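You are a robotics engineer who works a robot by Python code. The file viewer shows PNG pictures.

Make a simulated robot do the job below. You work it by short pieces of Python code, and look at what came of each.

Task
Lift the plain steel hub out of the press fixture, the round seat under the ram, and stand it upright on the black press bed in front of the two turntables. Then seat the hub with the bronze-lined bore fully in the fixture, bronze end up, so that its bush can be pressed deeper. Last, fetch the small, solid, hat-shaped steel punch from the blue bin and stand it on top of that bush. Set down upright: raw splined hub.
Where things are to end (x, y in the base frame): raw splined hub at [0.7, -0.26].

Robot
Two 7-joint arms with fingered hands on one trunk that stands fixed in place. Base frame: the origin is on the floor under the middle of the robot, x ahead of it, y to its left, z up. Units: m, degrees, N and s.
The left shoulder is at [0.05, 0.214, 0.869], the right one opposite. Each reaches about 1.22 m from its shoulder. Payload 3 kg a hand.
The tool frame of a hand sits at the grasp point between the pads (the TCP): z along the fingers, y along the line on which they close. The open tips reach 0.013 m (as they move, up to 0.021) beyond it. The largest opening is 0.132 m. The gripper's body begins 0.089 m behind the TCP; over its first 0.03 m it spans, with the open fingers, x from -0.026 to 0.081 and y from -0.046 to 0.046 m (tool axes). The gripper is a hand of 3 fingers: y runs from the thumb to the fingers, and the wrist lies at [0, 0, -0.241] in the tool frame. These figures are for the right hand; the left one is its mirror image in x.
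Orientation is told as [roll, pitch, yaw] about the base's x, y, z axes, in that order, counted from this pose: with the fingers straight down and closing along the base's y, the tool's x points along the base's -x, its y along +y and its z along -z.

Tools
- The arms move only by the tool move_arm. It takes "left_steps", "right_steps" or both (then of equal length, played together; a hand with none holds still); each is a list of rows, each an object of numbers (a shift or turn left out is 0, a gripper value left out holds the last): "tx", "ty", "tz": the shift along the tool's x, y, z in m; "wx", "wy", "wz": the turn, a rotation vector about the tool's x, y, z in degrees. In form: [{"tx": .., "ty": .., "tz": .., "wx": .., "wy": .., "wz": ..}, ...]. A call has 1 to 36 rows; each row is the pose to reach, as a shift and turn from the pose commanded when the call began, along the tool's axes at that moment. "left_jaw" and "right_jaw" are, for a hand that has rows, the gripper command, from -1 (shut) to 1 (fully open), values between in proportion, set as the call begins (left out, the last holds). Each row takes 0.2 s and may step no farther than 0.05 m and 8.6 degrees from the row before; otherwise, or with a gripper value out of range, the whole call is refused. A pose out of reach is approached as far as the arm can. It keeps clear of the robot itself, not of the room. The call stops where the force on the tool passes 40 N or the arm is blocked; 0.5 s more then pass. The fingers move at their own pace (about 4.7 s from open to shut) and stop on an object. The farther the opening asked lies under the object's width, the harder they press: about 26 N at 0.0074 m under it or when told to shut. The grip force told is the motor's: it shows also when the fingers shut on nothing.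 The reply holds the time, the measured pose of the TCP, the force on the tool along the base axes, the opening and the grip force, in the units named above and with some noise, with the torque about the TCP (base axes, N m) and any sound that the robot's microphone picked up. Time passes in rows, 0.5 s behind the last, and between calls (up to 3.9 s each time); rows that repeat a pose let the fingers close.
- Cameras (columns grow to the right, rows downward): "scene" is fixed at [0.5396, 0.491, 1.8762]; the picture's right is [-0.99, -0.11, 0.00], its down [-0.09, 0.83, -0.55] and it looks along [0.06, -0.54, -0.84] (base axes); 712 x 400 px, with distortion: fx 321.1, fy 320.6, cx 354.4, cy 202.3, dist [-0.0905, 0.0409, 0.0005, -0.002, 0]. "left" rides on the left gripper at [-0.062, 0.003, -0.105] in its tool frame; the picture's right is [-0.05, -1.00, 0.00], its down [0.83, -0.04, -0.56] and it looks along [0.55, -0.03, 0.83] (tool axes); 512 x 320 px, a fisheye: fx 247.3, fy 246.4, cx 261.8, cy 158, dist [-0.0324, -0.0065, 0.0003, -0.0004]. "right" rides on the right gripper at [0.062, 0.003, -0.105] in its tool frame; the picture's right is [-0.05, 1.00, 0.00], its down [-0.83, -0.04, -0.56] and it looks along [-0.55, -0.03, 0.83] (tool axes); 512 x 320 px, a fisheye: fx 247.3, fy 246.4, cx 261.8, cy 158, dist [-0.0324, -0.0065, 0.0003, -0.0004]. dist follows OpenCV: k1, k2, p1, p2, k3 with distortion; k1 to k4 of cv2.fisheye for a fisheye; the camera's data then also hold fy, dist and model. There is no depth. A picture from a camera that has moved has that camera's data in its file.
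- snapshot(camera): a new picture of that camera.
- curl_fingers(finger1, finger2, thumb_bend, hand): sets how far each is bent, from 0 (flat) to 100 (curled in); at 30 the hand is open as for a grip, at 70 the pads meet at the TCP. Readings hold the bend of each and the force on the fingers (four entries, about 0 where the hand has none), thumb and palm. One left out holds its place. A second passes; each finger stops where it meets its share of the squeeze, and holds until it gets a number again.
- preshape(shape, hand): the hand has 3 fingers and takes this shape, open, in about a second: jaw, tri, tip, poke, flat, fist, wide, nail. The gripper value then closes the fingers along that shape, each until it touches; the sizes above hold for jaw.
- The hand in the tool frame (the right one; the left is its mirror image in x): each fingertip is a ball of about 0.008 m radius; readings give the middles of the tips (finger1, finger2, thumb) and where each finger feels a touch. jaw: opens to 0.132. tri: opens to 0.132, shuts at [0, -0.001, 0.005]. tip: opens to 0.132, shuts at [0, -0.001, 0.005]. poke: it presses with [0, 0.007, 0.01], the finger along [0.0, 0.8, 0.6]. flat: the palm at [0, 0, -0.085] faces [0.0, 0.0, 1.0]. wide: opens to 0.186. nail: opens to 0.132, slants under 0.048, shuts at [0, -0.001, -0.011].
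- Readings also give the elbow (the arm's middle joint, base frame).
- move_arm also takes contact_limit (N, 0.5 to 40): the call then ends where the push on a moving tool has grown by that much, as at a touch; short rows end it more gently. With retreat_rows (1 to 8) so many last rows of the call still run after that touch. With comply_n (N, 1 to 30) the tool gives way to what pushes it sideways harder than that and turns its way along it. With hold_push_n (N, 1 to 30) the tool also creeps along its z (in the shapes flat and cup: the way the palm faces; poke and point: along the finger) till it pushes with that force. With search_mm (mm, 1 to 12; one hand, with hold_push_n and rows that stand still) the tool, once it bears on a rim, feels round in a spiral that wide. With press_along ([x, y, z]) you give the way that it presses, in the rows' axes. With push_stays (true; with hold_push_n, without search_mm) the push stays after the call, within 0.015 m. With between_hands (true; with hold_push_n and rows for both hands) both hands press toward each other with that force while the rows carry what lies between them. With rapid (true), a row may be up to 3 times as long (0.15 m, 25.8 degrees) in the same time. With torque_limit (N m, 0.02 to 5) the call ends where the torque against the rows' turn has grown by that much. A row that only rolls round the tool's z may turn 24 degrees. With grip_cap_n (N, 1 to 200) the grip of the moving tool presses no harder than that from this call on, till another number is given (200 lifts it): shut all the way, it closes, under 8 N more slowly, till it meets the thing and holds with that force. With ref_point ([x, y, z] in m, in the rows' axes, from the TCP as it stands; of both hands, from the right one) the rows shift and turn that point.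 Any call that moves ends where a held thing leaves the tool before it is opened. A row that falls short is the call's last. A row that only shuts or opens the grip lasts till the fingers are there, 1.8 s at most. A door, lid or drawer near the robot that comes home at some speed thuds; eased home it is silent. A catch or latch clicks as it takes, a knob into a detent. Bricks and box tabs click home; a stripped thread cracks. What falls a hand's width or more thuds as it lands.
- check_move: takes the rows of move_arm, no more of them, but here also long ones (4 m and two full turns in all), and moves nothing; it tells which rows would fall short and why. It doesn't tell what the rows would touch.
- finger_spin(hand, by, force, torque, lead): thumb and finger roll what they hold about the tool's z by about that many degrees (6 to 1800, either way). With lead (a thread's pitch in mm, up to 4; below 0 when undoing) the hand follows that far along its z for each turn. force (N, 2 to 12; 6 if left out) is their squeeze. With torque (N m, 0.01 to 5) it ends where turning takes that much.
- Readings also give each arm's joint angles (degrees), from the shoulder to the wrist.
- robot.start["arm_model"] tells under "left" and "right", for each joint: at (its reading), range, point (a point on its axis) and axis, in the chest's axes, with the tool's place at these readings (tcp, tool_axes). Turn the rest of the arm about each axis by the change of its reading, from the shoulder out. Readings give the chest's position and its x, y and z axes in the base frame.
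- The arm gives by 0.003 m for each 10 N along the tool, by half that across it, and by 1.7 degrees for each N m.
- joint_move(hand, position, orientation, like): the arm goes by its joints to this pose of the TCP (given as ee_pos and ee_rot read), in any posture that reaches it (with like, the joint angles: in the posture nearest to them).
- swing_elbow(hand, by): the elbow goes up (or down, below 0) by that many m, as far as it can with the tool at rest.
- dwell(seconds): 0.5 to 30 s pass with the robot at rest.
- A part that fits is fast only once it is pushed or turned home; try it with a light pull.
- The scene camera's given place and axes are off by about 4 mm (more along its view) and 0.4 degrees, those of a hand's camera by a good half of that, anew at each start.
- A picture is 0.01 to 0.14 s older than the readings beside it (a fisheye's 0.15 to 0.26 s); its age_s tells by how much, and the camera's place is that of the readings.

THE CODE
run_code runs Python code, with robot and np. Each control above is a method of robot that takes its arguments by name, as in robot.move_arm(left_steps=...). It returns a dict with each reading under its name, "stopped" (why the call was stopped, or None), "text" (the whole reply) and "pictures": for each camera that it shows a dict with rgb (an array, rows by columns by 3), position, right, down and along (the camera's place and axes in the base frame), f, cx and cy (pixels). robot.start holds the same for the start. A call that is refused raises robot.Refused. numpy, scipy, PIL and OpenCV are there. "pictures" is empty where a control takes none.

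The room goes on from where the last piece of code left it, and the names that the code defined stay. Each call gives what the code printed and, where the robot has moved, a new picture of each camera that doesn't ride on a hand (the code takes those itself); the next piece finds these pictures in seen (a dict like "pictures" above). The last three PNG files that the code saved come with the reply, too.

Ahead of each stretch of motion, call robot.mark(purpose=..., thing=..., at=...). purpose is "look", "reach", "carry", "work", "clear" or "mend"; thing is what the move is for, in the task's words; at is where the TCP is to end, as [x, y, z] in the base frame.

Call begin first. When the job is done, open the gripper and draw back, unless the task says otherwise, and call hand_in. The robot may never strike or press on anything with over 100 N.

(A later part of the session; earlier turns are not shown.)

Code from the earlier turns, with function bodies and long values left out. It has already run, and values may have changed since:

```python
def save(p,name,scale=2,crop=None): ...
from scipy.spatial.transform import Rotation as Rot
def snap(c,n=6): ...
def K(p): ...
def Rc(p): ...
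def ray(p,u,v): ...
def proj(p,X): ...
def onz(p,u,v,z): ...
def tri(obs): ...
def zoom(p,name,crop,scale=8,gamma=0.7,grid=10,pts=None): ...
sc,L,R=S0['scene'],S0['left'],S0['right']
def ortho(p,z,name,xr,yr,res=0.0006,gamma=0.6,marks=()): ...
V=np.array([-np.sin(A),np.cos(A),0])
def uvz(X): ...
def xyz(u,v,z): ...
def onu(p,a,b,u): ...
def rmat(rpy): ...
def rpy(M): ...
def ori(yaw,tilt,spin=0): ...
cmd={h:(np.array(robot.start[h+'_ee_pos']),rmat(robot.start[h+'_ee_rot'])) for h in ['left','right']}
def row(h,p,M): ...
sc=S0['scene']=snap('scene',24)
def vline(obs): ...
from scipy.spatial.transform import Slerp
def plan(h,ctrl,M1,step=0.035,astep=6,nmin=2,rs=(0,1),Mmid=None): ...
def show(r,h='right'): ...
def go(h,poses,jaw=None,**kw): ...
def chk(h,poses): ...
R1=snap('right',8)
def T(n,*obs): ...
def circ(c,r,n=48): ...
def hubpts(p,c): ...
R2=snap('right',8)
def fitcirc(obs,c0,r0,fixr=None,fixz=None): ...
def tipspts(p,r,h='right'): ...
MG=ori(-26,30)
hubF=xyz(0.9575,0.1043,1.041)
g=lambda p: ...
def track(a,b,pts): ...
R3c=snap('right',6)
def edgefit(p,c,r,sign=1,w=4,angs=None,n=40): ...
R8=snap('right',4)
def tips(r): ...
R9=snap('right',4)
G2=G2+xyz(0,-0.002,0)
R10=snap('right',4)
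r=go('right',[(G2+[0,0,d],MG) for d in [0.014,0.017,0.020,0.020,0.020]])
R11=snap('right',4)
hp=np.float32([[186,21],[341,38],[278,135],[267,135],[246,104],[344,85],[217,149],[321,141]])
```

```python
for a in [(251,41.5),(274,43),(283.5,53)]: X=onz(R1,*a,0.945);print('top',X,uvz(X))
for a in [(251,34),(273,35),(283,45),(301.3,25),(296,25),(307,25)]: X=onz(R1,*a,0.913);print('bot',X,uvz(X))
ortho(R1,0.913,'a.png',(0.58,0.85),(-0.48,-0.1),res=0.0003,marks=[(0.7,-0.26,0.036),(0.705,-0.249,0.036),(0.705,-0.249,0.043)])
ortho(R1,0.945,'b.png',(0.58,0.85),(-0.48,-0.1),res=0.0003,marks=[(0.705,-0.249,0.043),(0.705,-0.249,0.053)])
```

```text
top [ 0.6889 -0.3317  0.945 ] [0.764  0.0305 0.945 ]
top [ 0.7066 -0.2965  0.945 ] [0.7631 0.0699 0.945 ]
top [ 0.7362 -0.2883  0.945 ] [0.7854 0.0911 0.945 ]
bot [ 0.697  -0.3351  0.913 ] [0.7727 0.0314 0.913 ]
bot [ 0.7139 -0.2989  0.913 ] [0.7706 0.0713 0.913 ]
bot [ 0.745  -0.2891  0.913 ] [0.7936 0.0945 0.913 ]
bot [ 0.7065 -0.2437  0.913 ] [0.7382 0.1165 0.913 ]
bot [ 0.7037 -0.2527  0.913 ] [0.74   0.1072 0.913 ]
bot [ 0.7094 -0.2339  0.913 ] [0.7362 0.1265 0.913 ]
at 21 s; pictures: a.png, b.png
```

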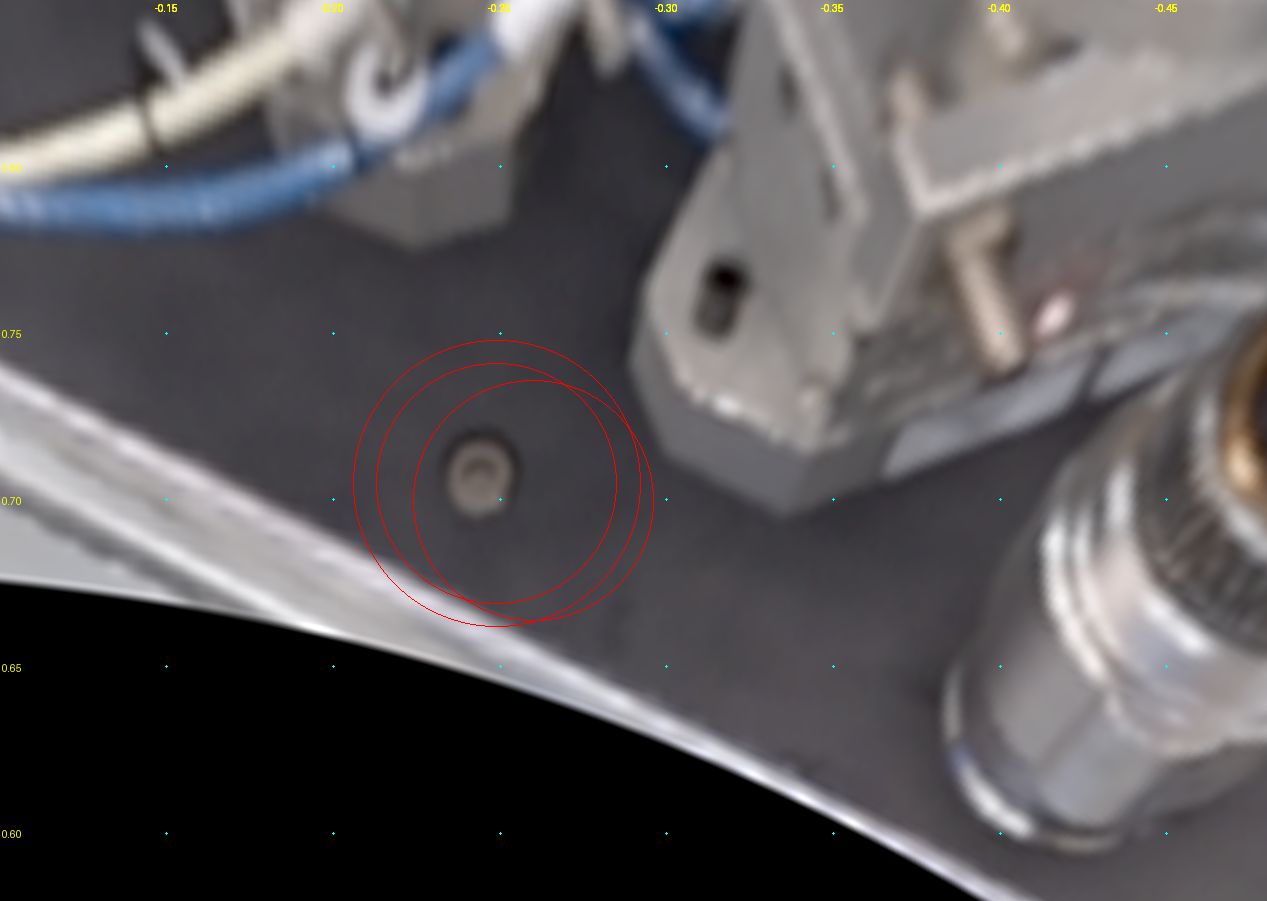

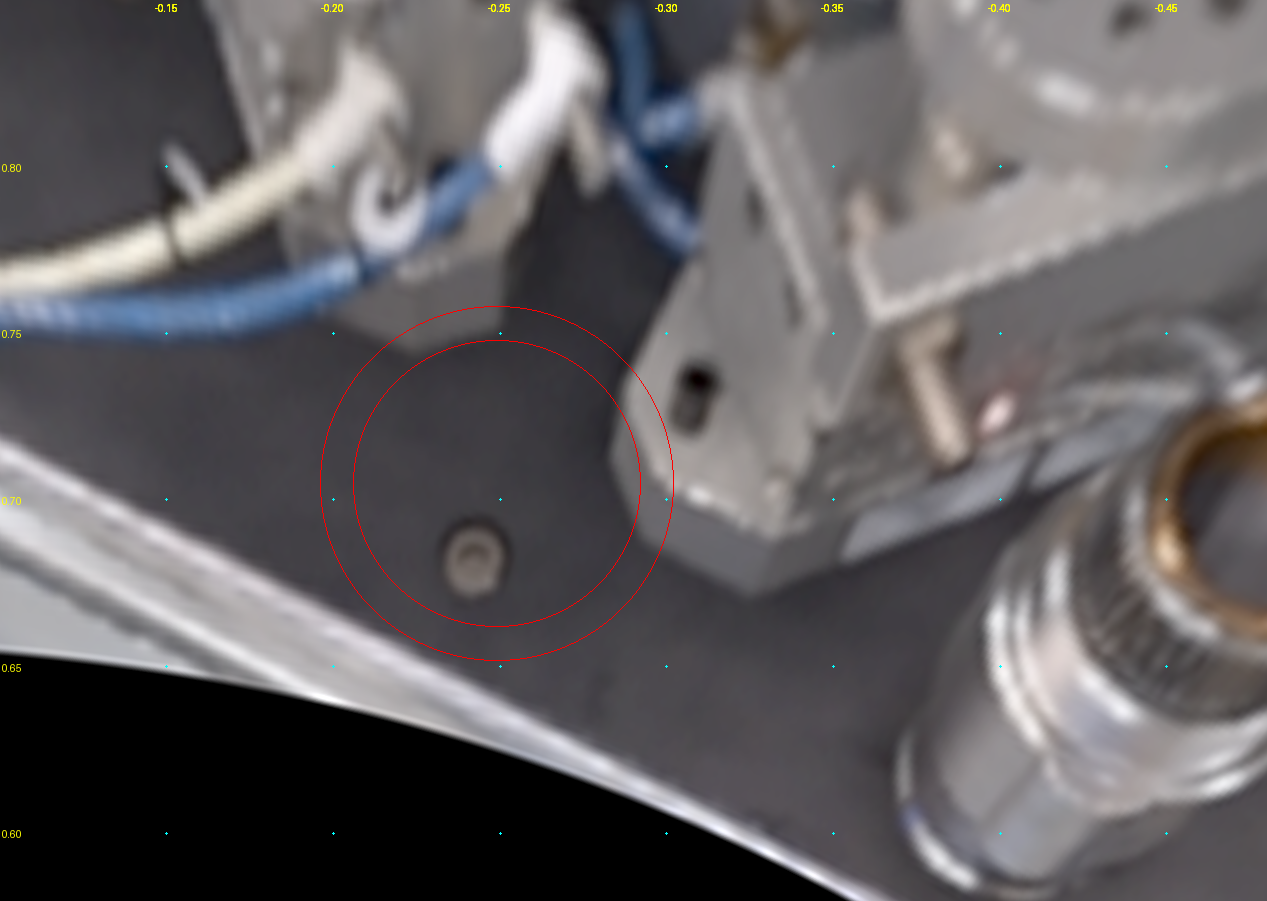

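```python
from scipy.interpolate import PchipInterpolator
def plan2(h,wps,M1,step=0.02,acc=0.005,rs=(0,1),hold=0):
    p0,M0=cmd[h]; W=np.array([p0]+[np.array(w,float) for w in wps]); s=np.r_[0,np.cumsum(np.linalg.norm(np.diff(W,axis=0),axis=1))]
    B=PchipInterpolator(s,W)(np.linspace(0,s[-1],600)); s=np.r_[0,np.cumsum(np.linalg.norm(np.diff(B,axis=0),axis=1))];Ln=s[-1]
    for N in range(1,200):
        w=np.minimum(step,acc*np.minimum(np.arange(1,N+1),np.arange(N,0,-1)))
        if w.sum()>=Ln: break
    f=np.cumsum(w)/w.sum(); sl=Slerp([0,1],Rot.from_matrix([M0,M1]))
    o=[(np.array([np.interp(x*Ln,s,B[:,k]) for k in range(3)]),sl(np.clip((x-rs[0])/(rs[1]-rs[0]),0,1)).as_matrix()) for x in f]
    return o+[o[-1]]*hold
hd=np.array([np.cos(np.radians(-26)),np.sin(np.radians(-26)),0])
MP=Rot.from_rotvec(hd*2.7,degrees=True).as_matrix()@MG
PL=np.array([0.7005,-0.2547,1.012])
robot.mark(purpose='carry',thing='raw splined hub',at=PL.tolist())
P=plan2('right',[G2+[0,0,0.06],xyz(0.95,0.106,1.115),xyz(0.91,0.114,1.143),xyz(0.84,0.117,1.147),xyz(0.77,0.112,1.135),xyz(0.738,0.106,1.09),PL+[0,0,0.02]],MP,step=0.022,rs=(0.2,0.8),hold=1)
chk('right',P)
r=go('right',P); tips(r)
R12=snap('right',4)
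print(track(R11,R12,hp[2:])-hp[2:])
zoom(R12,'a.png',(0,0,512,320),3,grid=20)
sc2=snap('scene',12);zoom(sc2,'b.png',(262,105,382,200),11)
```

```text
22 every row is in reach
right fingertips at the last pose, as now bent (base frame): [[0.713, -0.212, 1.024], [0.73, -0.225, 1.036], [0.685, -0.291, 1.028]]
t 25.5 stopped: None
{'ee_pos': [0.6995, -0.2567, 1.0314], 'ee_rot': [3.0, -29.9, -27.7], 'force': [-0.9, 0.1, -17.3], 'wrist_torque': [-0.06, 0.07, 0.01], 'opening': 0.0649, 'grasp_force': 25.5, 'shape': 'jaw', 'bend': [48.0, 50.0, 52.0], 'finger forces': [11.1, 12.0, 0.0, 0.0, 22.8, 0.0], 'fingertips': [[0.012, 0.0449, 0.0062], [-0.0121, 0.0407, 0.0059], [0.0008, -0.039, 0.0041]], 'touch': [[0.0096, 0.0399, 0.0061], [-0.01, 0.0359, 0.0049], [0.0001, -0.0339, 0.0036]], 'joint angles': [7.9, 6.2, -10.2, 23.4, 11.0, 12.9, -66.4], 'elbow': [0.347, -0.164, 1.3907], "joints allow a turn about the tool's z of": [260.0, -140.0]}
  > right joints allow a turn about the tool's z of: [260.0, -140.0]
   tip [0.7294 0.1469 1.0221] touch dir [ 0.0022 -0.005   0.0011]
   tip [0.7503 0.1428 1.0342] touch dir [-0.0022 -0.0049 -0.0004]
   tip [0.7407 0.063  1.0257] touch dir [0.0002 0.0051 0.001 ]
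[[  0.2342  -3.2177]
 [  0.2298  -3.1678]
 [  1.7723  -3.5697]
 [ 58.6458 -18.6606]
 [ 58.5822 -12.6017]
 [ 12.3544   2.2981]]
at 26 s; pictures: scene, a.png, b.png
```

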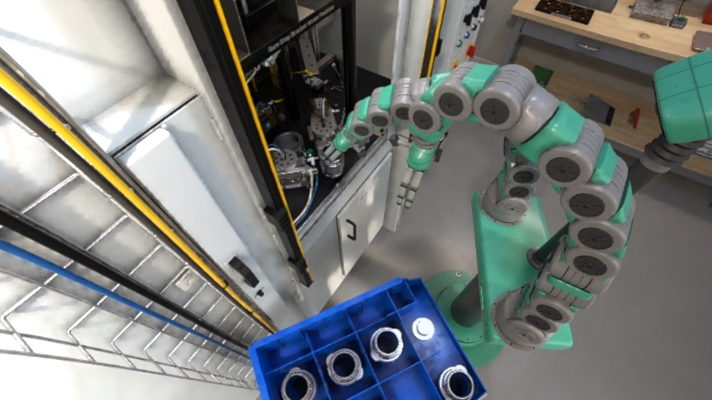

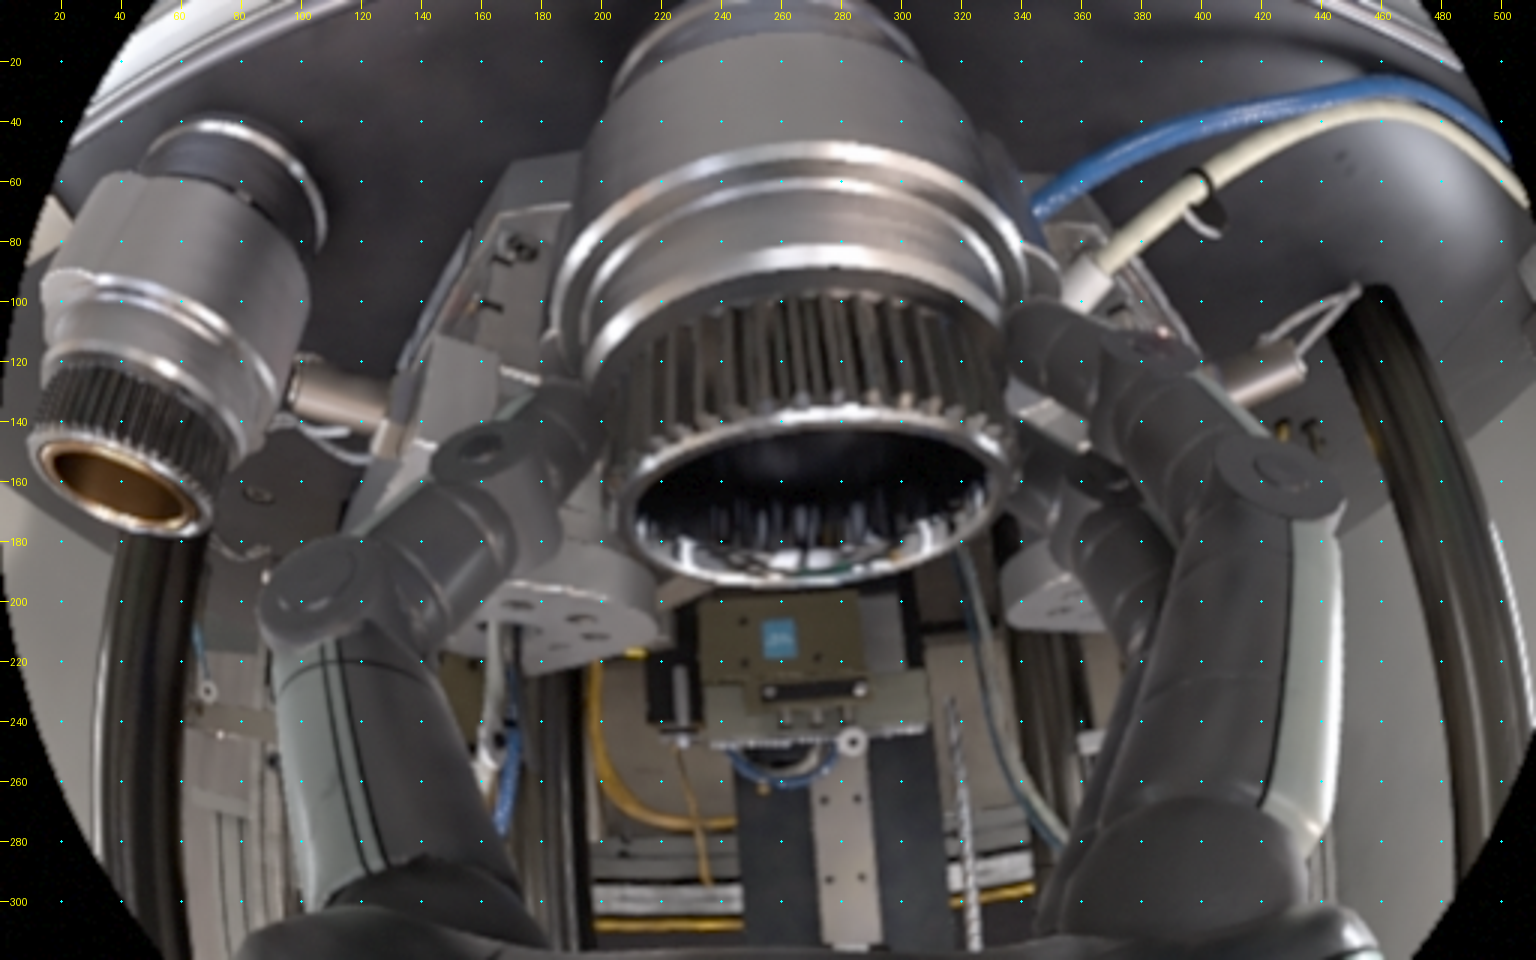

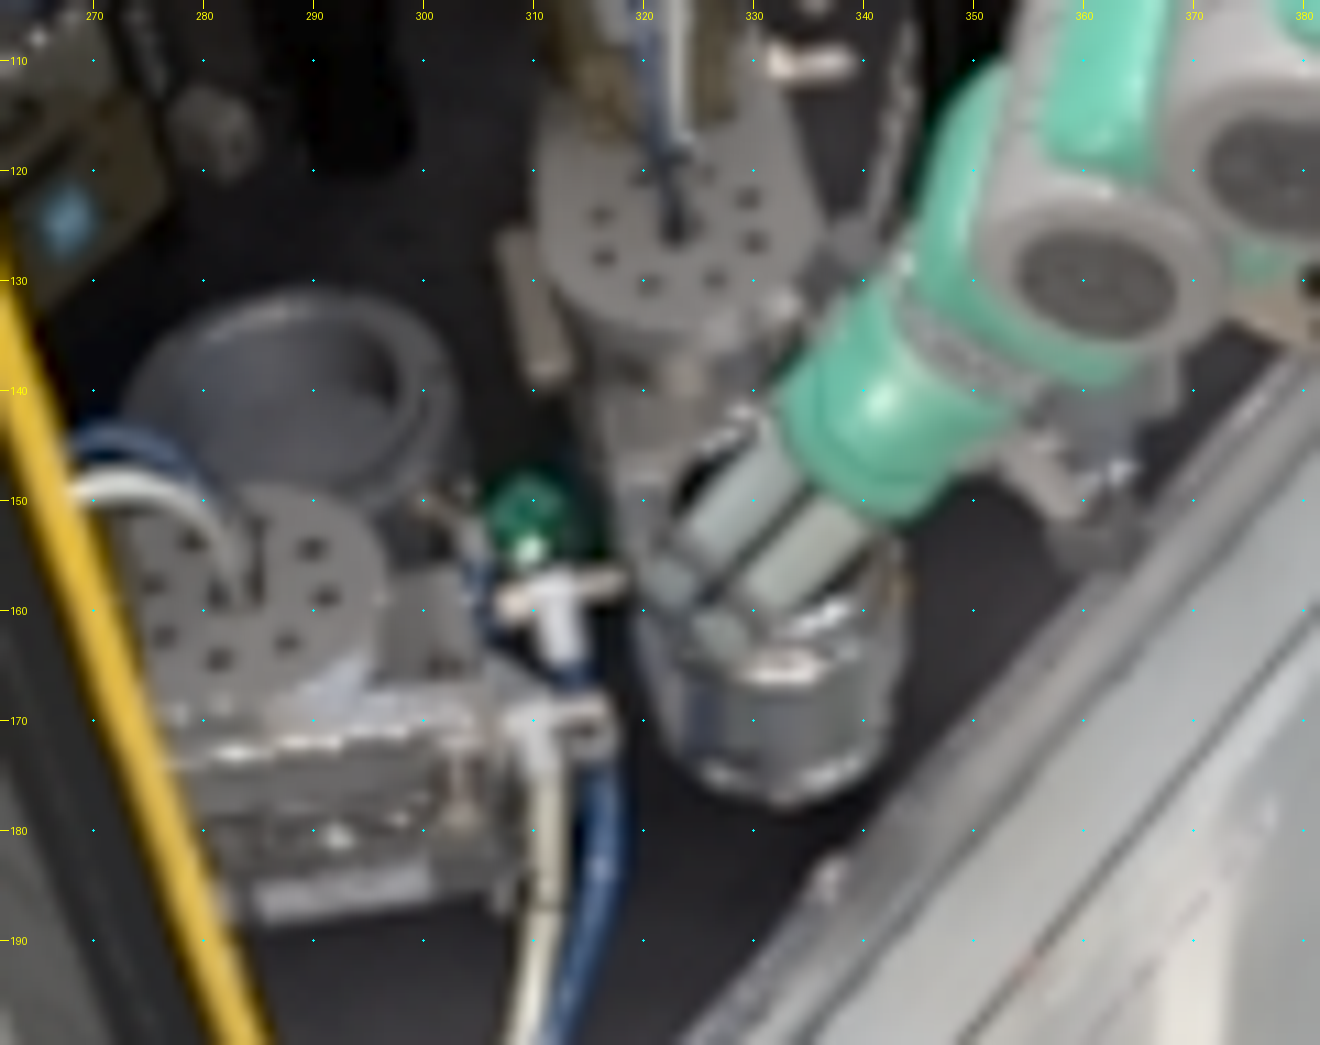

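```python
PL2=PL+[0.0005,0.0015,0]
r=go('right',[(PL2+[0,0,d],MP) for d in [0.015,0.010,0.006,0.003,0.0,-0.003,-0.006,-0.009,-0.012]],contact_limit=11); tips(r)
R13=snap('right',4)
zoom(R13,'a.png',(0,0,512,320),3,grid=20)
```

```text
t 27.8 stopped: stopped in row 9 (right hand): the force on the tool changed by as much as was asked; the commanded pose now lies on the row's line, as far along as the tool got
{'ee_pos': [0.6994, -0.2545, 1.0123], 'ee_rot': [3.1, -30.0, -27.8], 'force': [1.5, -0.9, -14.1], 'wrist_torque': [0.04, 0.04, -0.06], 'opening': 0.0652, 'grasp_force': 25.5, 'shape': 'jaw', 'bend': [48.0, 50.0, 52.0], 'finger forces': [11.4, 12.3, 0.0, 0.1, 23.1, 0.1], 'fingertips': [[0.0118, 0.0452, 0.0046], [-0.0121, 0.0407, 0.0059], [0.0008, -0.039, 0.0041]], 'touch': [[0.0099, 0.0395, 0.0063], [-0.0095, 0.036, 0.0048], [0.0003, -0.0328, 0.0034]], 'joint angles': [8.1, 6.5, -11.1, 24.0, 13.8, 11.9, -67.6], 'elbow': [0.3545, -0.1572, 1.3838], "joints allow a turn about the tool's z of": [250.0, -140.0]}
  > right joints allow a turn about the tool's z of: [250.0, -140.0]
  > stopped in row 9 (right hand): the force on the tool changed by as much as was asked; the commanded pose now lies on the row's line, as far along as the tool got
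   tip [0.7277 0.149  1.0045] touch dir [ 0.0027 -0.0056 -0.0008]
   tip [0.7492 0.1446 1.0152] touch dir [-0.0027 -0.0048 -0.0006]
   tip [0.7396 0.0649 1.0065] touch dir [-0.0001  0.0062  0.0011]
at 28 s; pictures: scene, a.png
```

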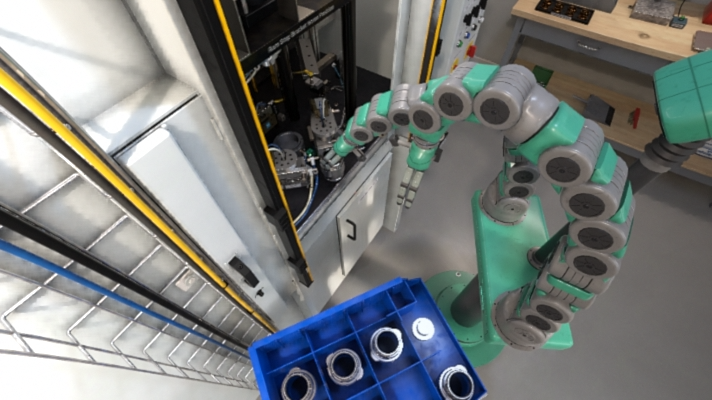

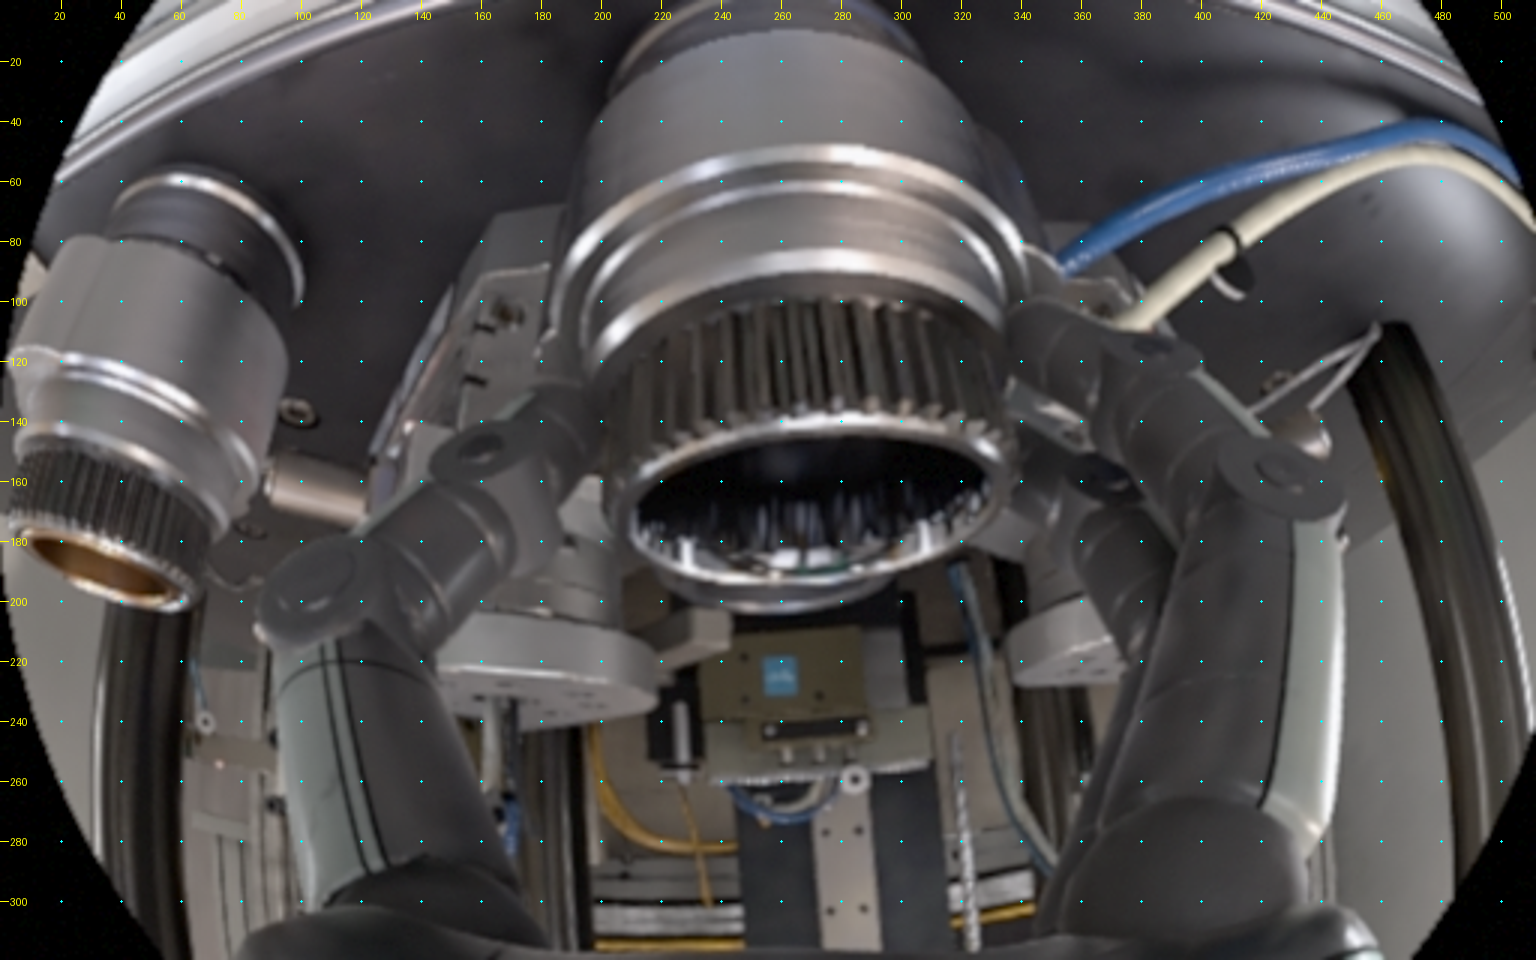

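```python
cmd['right']=(np.r_[PL2[:2],1.0123],MP)
q=np.r_[PL2[:2],1.0075]
r=go('right',[(q+[0,0,0.002],MP),(q,MP)])
robot.mark(purpose='clear',thing='raw splined hub',at=(q+[0,0,0.06]).tolist())
r=go('right',[(q,MP),(q+[0,0,0.001],MP),(q+[0,0,0.003],MP),(q+[0,0,0.008],MP),(q+[0,0,0.018],MP),(q+[-0.004,0.002,0.034],MP),(q+[-0.012,0.004,0.05],MP),(q+[-0.02,0.004,0.06],MP),(q+[-0.022,0.003,0.062],MP)],jaw=0.62)
R14=snap('right',4)
zoom(R14,'a.png',(0,0,512,320),3,grid=20)
T('pin end',(sc,347,138),(R,348,190.5),(R1,228,59),(R12,96,126),(R13,88,158))
T('pin root',(R1,241,69),(R12,128,140),(R13,120,169))
T('block near',(sc,311,138.5),(R13,238,214),)
T('block far',(sc,308,126),(R2,168,41),(R3c,109,64.5))
T('block far2',(R2,155,36),(R3c,85,57))
T('bronze',(sc,357.5,123.3),(R,315.3,196.5),(R1,181,68.5),(R12,40,161.5),(R13,33,188.5))
T('lug',(R,315,164),(R1,182,28.5))
T('ring',(R1,280.3,166.3),(R3c,298.1,225.8),(R13,284.5,259))
T('hole',(R1,270.3,204.6),(R3c,277.6,309.8),(R13,276,303))
```

```text
t 28.5 stopped: None
{'ee_pos': [0.7, -0.2544, 1.0111], 'ee_rot': [3.1, -30.1, -27.8], 'force': [0.5, -0.5, -3.7], 'wrist_torque': [0.08, 0.02, -0.04], 'opening': 0.0652, 'grasp_force': 26.1, 'shape': 'jaw', 'bend': [48.0, 50.0, 52.0], 'finger forces': [11.6, 13.0, 0.0, 0.1, 23.3, 0.0], 'fingertips': [[0.0118, 0.0452, 0.0046], [-0.0121, 0.0407, 0.0059], [0.0008, -0.039, 0.0041]], 'touch': [[0.0102, 0.0403, 0.0056], [-0.0107, 0.0364, 0.0054], [-0.0001, -0.0334, 0.0044]], 'joint angles': [8.0, 6.5, -11.1, 24.1, 13.8, 11.7, -67.5], 'elbow': [0.3545, -0.1572, 1.3838], "joints allow a turn about the tool's z of": [230.0, -140.0]}
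  > right joints allow a turn about the tool's z of: [230.0, -140.0]
t 33.0 stopped: None
{'ee_pos': [0.6779, -0.2512, 1.0675], 'ee_rot': [3.2, -30.2, -27.7], 'force': [-1.3, -0.2, 0.4], 'wrist_torque': [0.02, -0.02, 0.0], 'opening': 0.107, 'grasp_force': 0.0, 'shape': 'jaw', 'bend': [38.0, 37.0, 37.0], 'finger forces': [0.0, 0.0, 0.0, 0.1, 0.0, 0.0], 'fingertips': [[0.0127, 0.0612, 0.0048], [-0.0124, 0.0617, 0.0045], [-0.0002, -0.0613, 0.0031]], 'joint angles': [8.0, 4.7, -10.5, 23.4, 12.5, 14.3, -67.7], 'elbow': [0.3176, -0.1565, 1.415], "joints allow a turn about the tool's z of": [260.0, -130.0]}
  > right joints allow a turn about the tool's z of: [260.0, -130.0]
pin end [ 0.6564 -0.3545  1.0068] uvz [ 0.746  -0.0049  1.0068] [[1.5, -0.1], [-0.6, 0.4], [0.3, -1.2], [4.5, 4.1], [3.4, 0.1]]
pin root [ 0.6764 -0.344   1.0117] uvz [0.7588 0.0138 1.0117] [[-0.7, -2.7], [1.2, 3.2], [1.6, 2.8]]
block near [ 0.7922 -0.3293  1.0163] uvz [0.8541 0.0812 1.0163] [[0.2, -0.5], [1.4, -1.2]]
block far [ 0.8202 -0.3974  1.0125] uvz [0.9108 0.0342 1.0125] [[-0.6, -0.6], [-0.1, -2.6], [-0.9, -1.2]]
block far2 [ 0.8084 -0.399   1.017 ] uvz [0.9011 0.0273 1.017 ] [[0.1, -0.9], [-0.1, 1.7]]
bronze [ 0.6277 -0.4178  1.0239] uvz [ 0.7504 -0.0742  1.0239] [[0.5, 0.0], [0.4, 1.7], [-0.3, -1.0], [0.1, 0.8], [0.7, -1.9]]
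lug [ 0.5872 -0.3982  0.98  ] uvz [ 0.7054 -0.0759  0.98  ] [[0.2, 1.7], [-0.2, -2.1]]
ring [ 1.0175 -0.3857  1.0531] uvz [1.0795 0.1371 1.0531] [[-0.4, -0.2], [0.6, 0.1], [0.3, 0.1]]
hole [ 1.064  -0.4322  1.1433] uvz [1.1423 0.1179 1.1433] [[-0.4, -0.2], [0.3, -0.4], [0.4, 0.5]]
at 33 s; pictures: scene, a.png
```

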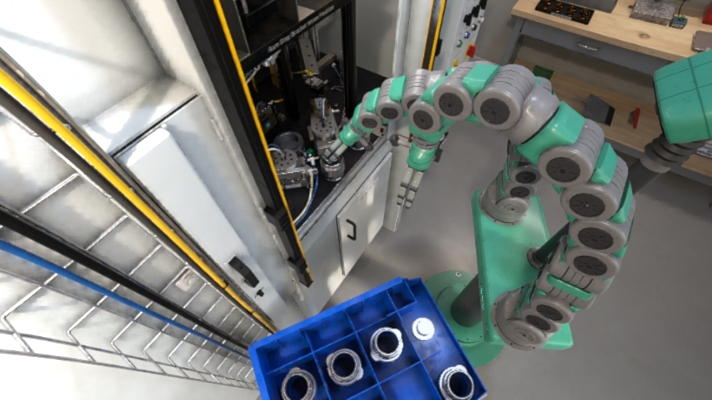

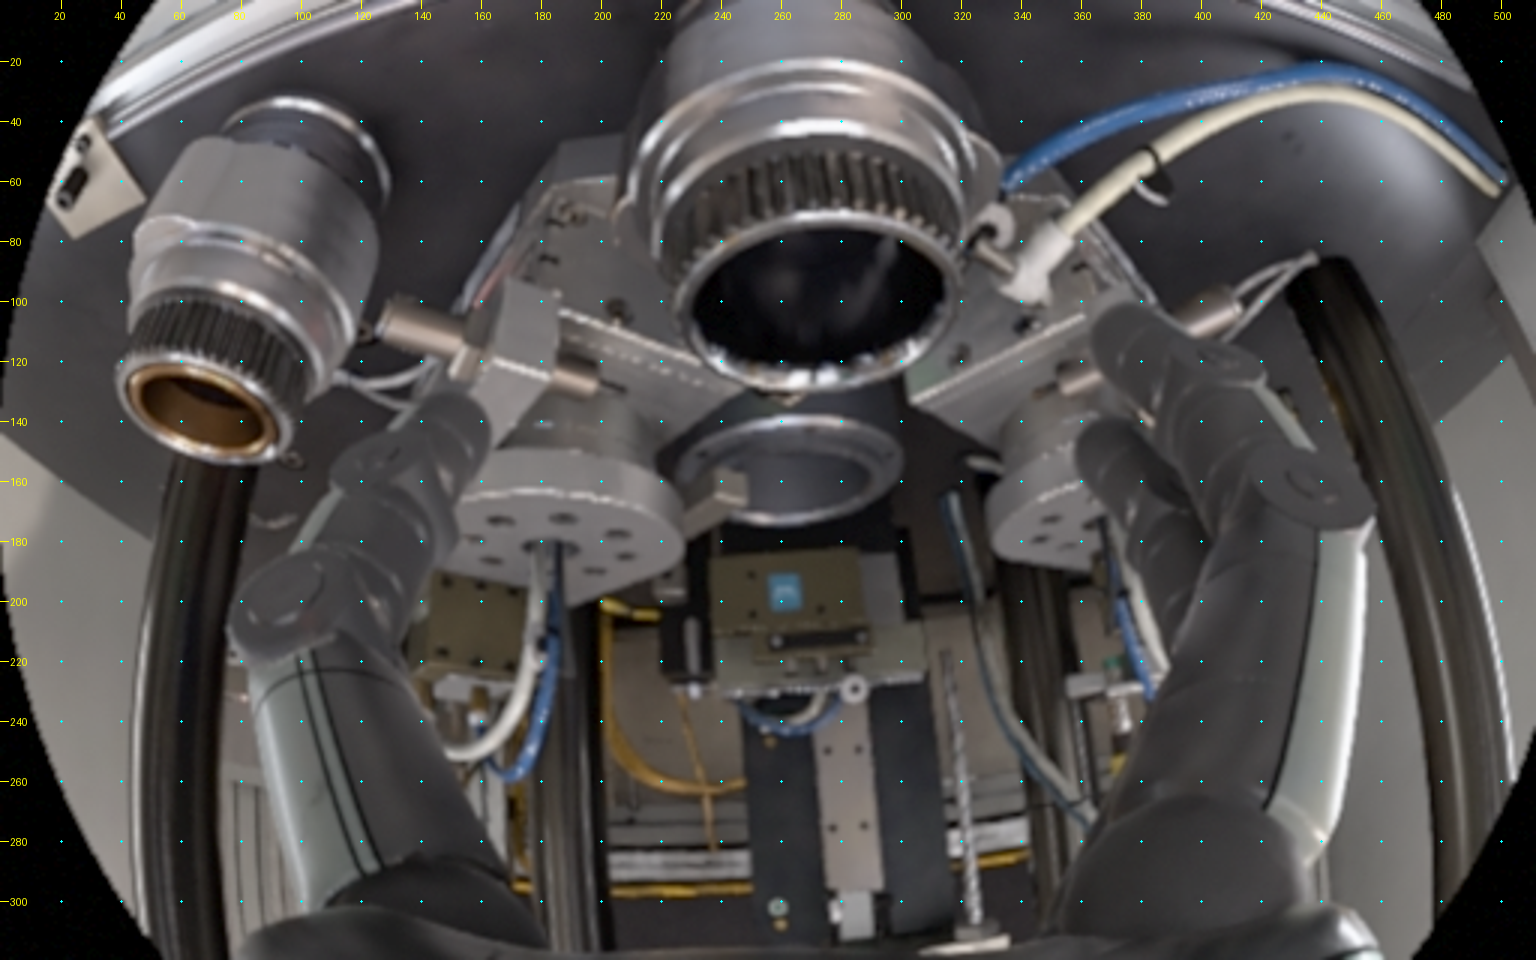

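```python
c=np.array([0.704,-0.252,1.024])
for it in range(2): c=fitcirc([(R14,edgefit(R14,c,0.028,1,8 if it==0 else 3)[6:34])],c,0.028,fixr=0.0282)[:3]
hubB=np.array([0.6277,-0.4178,1.0245])+0.0015*V
MB=ori(-24,30); hB=np.array([np.cos(np.radians(-24)),np.sin(np.radians(-24)),0])
GB=hubB-0.002*hB+[0,0,-0.0155]-0.0015*MB[:,1]
robot.mark(purpose='reach',thing='hub with the bronze-lined bore',at=GB.tolist())
P=plan('right',[GB+[0,0,0.075]-0.02*hB,GB+[0,0,0.045]-0.004*hB],MB,step=0.03); P+=[P[-1]]
r=go('right',P,jaw=0.3)
R15=snap('right',4)
zoom(R15,'a.png',(0,0,512,320),3,grid=20,pts=proj(R15,circ(hubB-0.0015*V,0.032)))
zoom(R15,'b.png',(190,0,440,140),6)
```

```text
centre [ 0.7004 -0.253   1.0261] uvz [0.7372 0.1054 1.0261] r 0.0282 rms 1.53
centre [ 0.7023 -0.2535  1.0242] uvz [0.7391 0.1059 1.0242] r 0.0282 rms 1.20
t 35.0 stopped: None
{'ee_pos': [0.6206, -0.416, 1.0514], 'ee_rot': [0.3, -29.7, -24.0], 'force': [-1.1, 0.3, 0.7], 'wrist_torque': [0.01, 0.0, 0.03], 'opening': 0.0841, 'grasp_force': 0.2, 'shape': 'jaw', 'bend': [44.0, 44.0, 45.0], 'finger forces': [0.0, 0.1, 0.0, 0.1, 0.0, 0.0], 'fingertips': [[0.0118, 0.0501, 0.0045], [-0.0123, 0.0502, 0.005], [-0.0003, -0.0518, 0.0047]], 'joint angles': [19.2, 3.7, -1.1, 26.0, -0.6, 11.8, -83.8], 'elbow': [0.2869, -0.2854, 1.4217], "joints allow a turn about the tool's z of": [290.0, -120.0]}
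  > right joints allow a turn about the tool's z of: [290.0, -120.0]
at 35 s; pictures: scene, a.png, b.png
```

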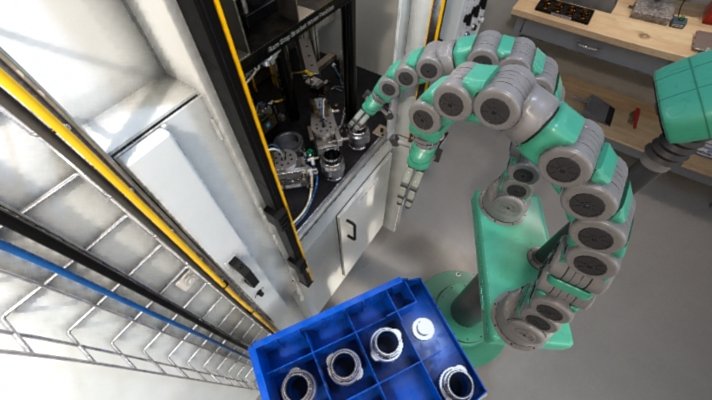

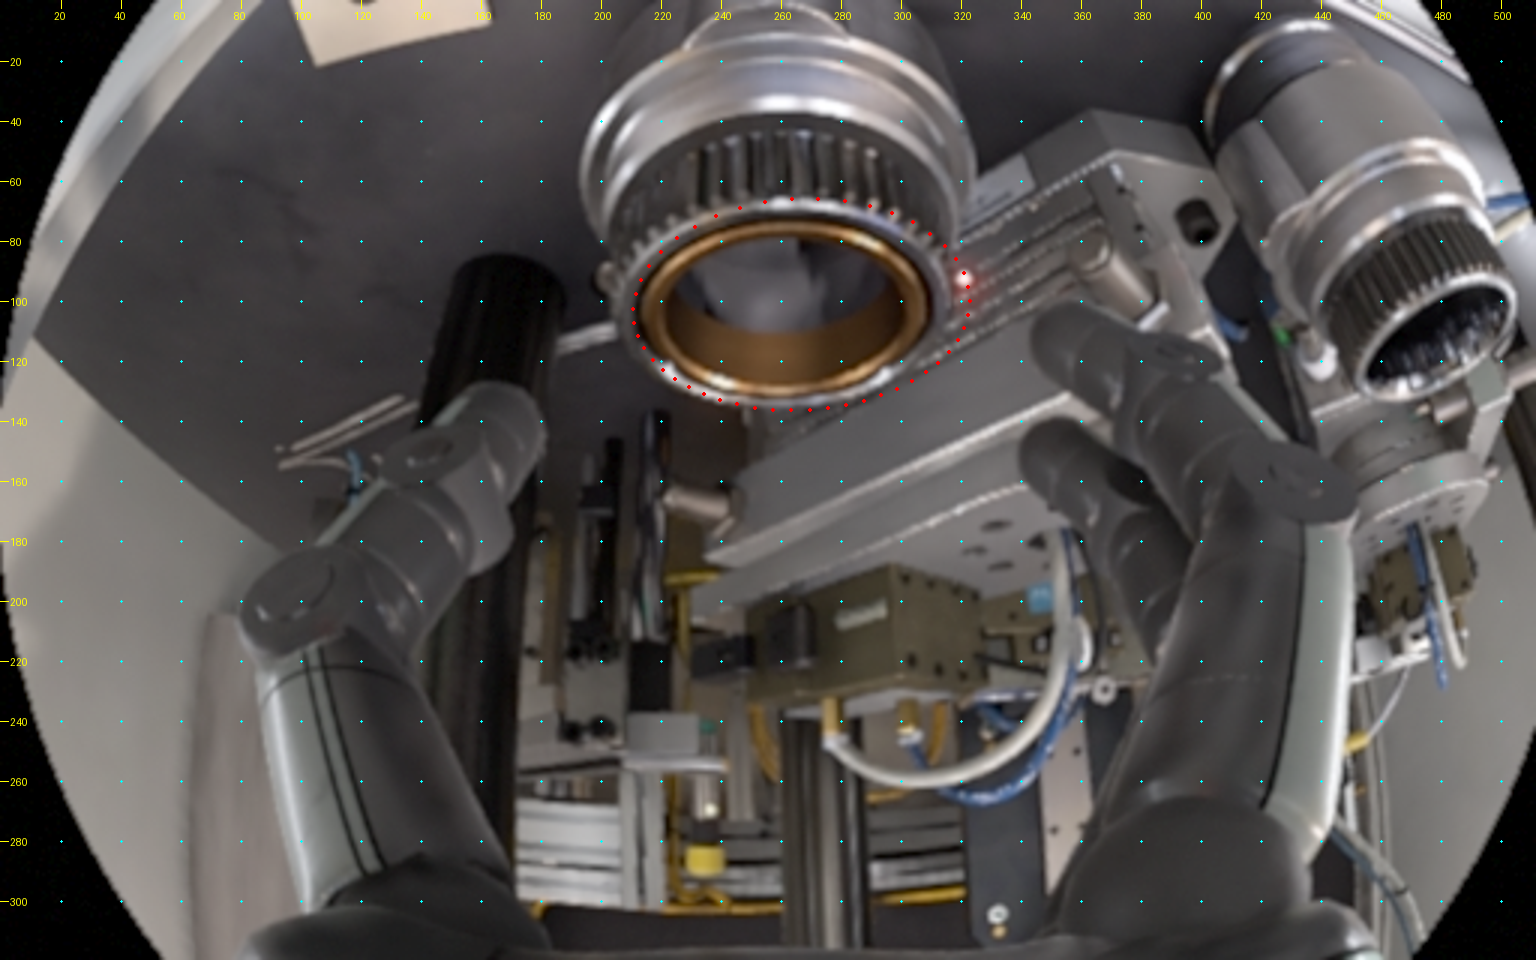

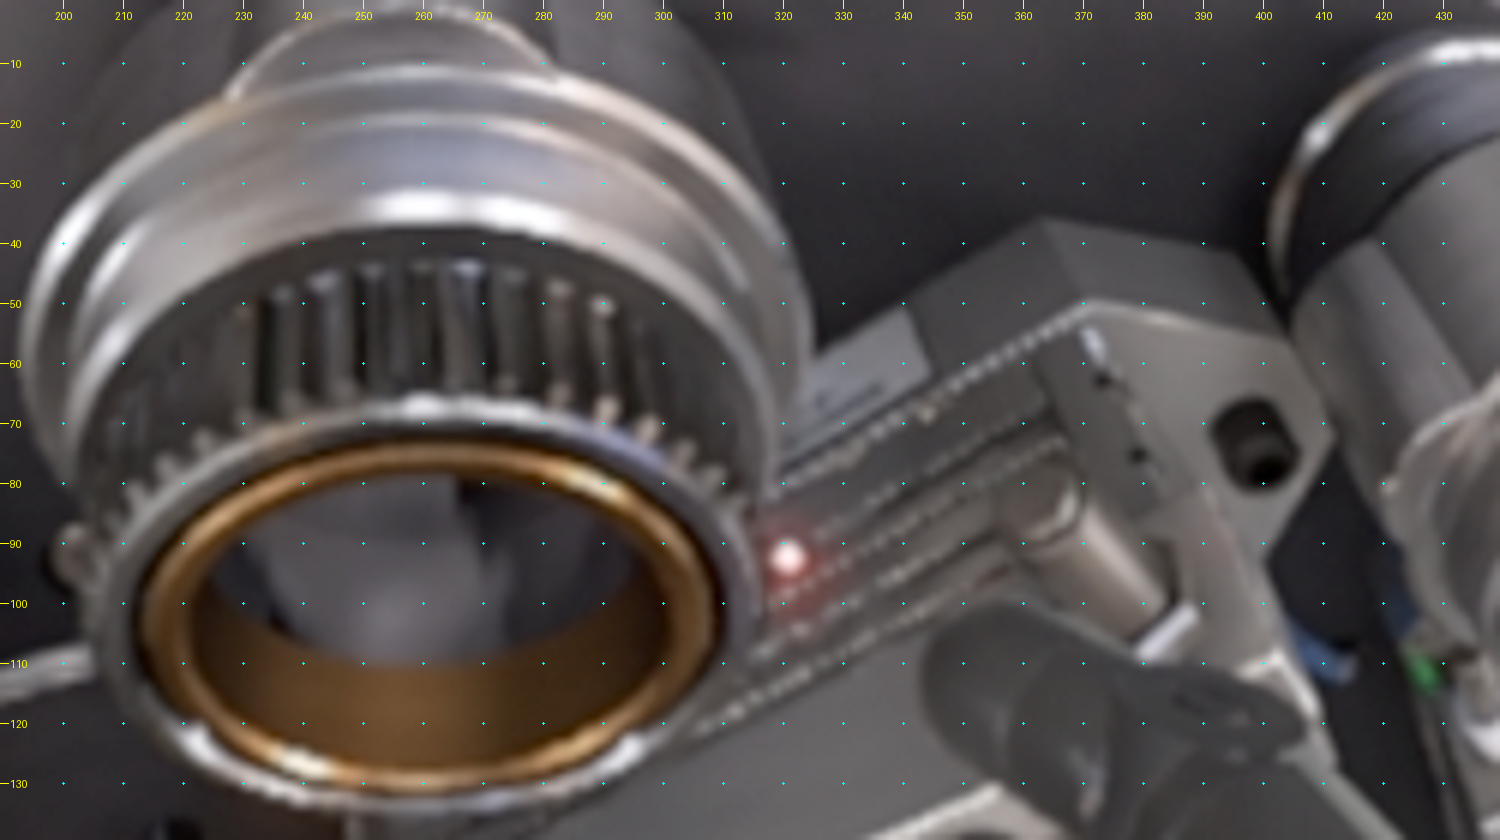

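```python
e15=np.array([(206,103),(316,100),(259,135),(262,65.3),(222,126.5),(297,125.5),(226,75),(299,74.5)])
cB=fitcirc([(R15,e15)],hubB,0.032,fixr=0.032)[:3]
b15=np.array([(212.8,103),(308.3,102),(260,131),(262,73),(228,82),(294,80.7),(228,124),(290,124)])
fitcirc([(R15,b15)],cB,0.028,fixz=cB[2]+0.001)
b15=np.array([(221,103),(301,102),(260,127.5),(262,78.2)])
fitcirc([(R15,b15)],cB,0.023,fixz=cB[2]+0.001)
pin=T('pin end',(R15,362,84),(R14,129,107),(R13,89,158))
print('pin rel',(pin-cB)@hB,(pin-cB)@MB[:,1],pin[2]-cB[2])
print('cam rel cmd',MB.T@(R15['position']-cmd['right'][0]),cmd['right'][0])
print('cam rel cmd R8', MG.T@(R8['position']-(G2+xyz(0,0.002,0))))
e8=np.array([(197.5,176),(331,173),(263,199.5),(268,144),(222,193.5),(305,191.5),(226,151),(312,151.5)])
c8=fitcirc([(R8,e8)],hubF,0.032,fixr=0.032)[:3]
print('hub rel cam at the good grasp',MG.T@(c8-R8['position']),'now',MB.T@(cB-R15['position']))
dG=cB-R15['position']-MB@(MG.T@(c8-R8['position'])); print(dG,dG@hB,dG@MB[:,1],cmd['right'][0]+dG,GB)
```

```text
centre [ 0.6279 -0.4216  1.0223] uvz [ 0.7523 -0.0774  1.0223] r 0.0320 rms 0.25
centre [ 0.6268 -0.4213  1.0233] uvz [ 0.7512 -0.0777  1.0233] r 0.0271 rms 0.46
centre [ 0.6266 -0.421   1.0233] uvz [ 0.7509 -0.0775  1.0233] r 0.0229 rms 0.20
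pin end [ 0.6569 -0.3601  1.0043] uvz [ 0.7491 -0.0096  1.0043] [[0.3, 0.9], [-0.9, -0.2], [0.7, -0.6]]
pin rel 0.001485372958610778 0.06789672158831846 -0.017945519271817645
cam rel cmd [ 0.0618 -0.001  -0.1032] [ 0.6223 -0.4154  1.054 ]
cam rel cmd R8 [ 0.0607 -0.0001 -0.1061]
centre [ 0.8972 -0.3597  1.0385] uvz [0.9611 0.1036 1.0385] r 0.0320 rms 0.62
hub rel cam at the good grasp [-0.0727 -0.0025  0.0922] now [-0.0525 -0.0023  0.1345]
[ 0.0034 -0.0014 -0.0467] 0.0036619415028092 0.0001486598025074397 [ 0.6257 -0.4168  1.0073] [ 0.626 -0.417  1.009]
at 35 s; pictures: none, as the robot has not moved
```

```python
GB=np.array([0.6257,-0.4168,1.008])-0.0005*MB[:,1]
P=plan2('right',[GB+[0,0,0.025],GB],MB,step=0.012,acc=0.004,hold=1)
r=go('right',P); tips(r)
R16=snap('right',4)
zoom(R16,'a.png',(130,0,430,220),5,pts=e8)
```

```text
t 36.8 stopped: None
{'ee_pos': [0.625, -0.4186, 1.0063], 'ee_rot': [0.4, -29.9, -24.1], 'force': [0.8, 0.2, 0.7], 'wrist_torque': [0.02, -0.01, -0.03], 'opening': 0.0844, 'grasp_force': 0.0, 'shape': 'jaw', 'bend': [44.0, 44.0, 45.0], 'finger forces': [0.6, 0.0, 0.0, 0.0, 0.0, 0.0], 'fingertips': [[0.0125, 0.0506, 0.0051], [-0.0123, 0.0502, 0.005], [-0.0003, -0.0518, 0.0047]], 'touch': [[0.0128, 0.0449, 0.0103], None, None], 'joint angles': [19.1, 4.6, -1.1, 27.3, -1.0, 9.1, -83.2], 'elbow': [0.3057, -0.2936, 1.4016], "joints allow a turn about the tool's z of": [290.0, -120.0]}
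  > right joints allow a turn about the tool's z of: [290.0, -120.0]
   tip [ 0.7365 -0.0262  0.996 ] touch dir [ 0.0027 -0.0055 -0.0047]
   tip [ 0.7579 -0.0252  1.0084] touch dir None
   tip [ 0.7547 -0.1276  1.0021] touch dir None
at 37 s; pictures: scene, a.png
```

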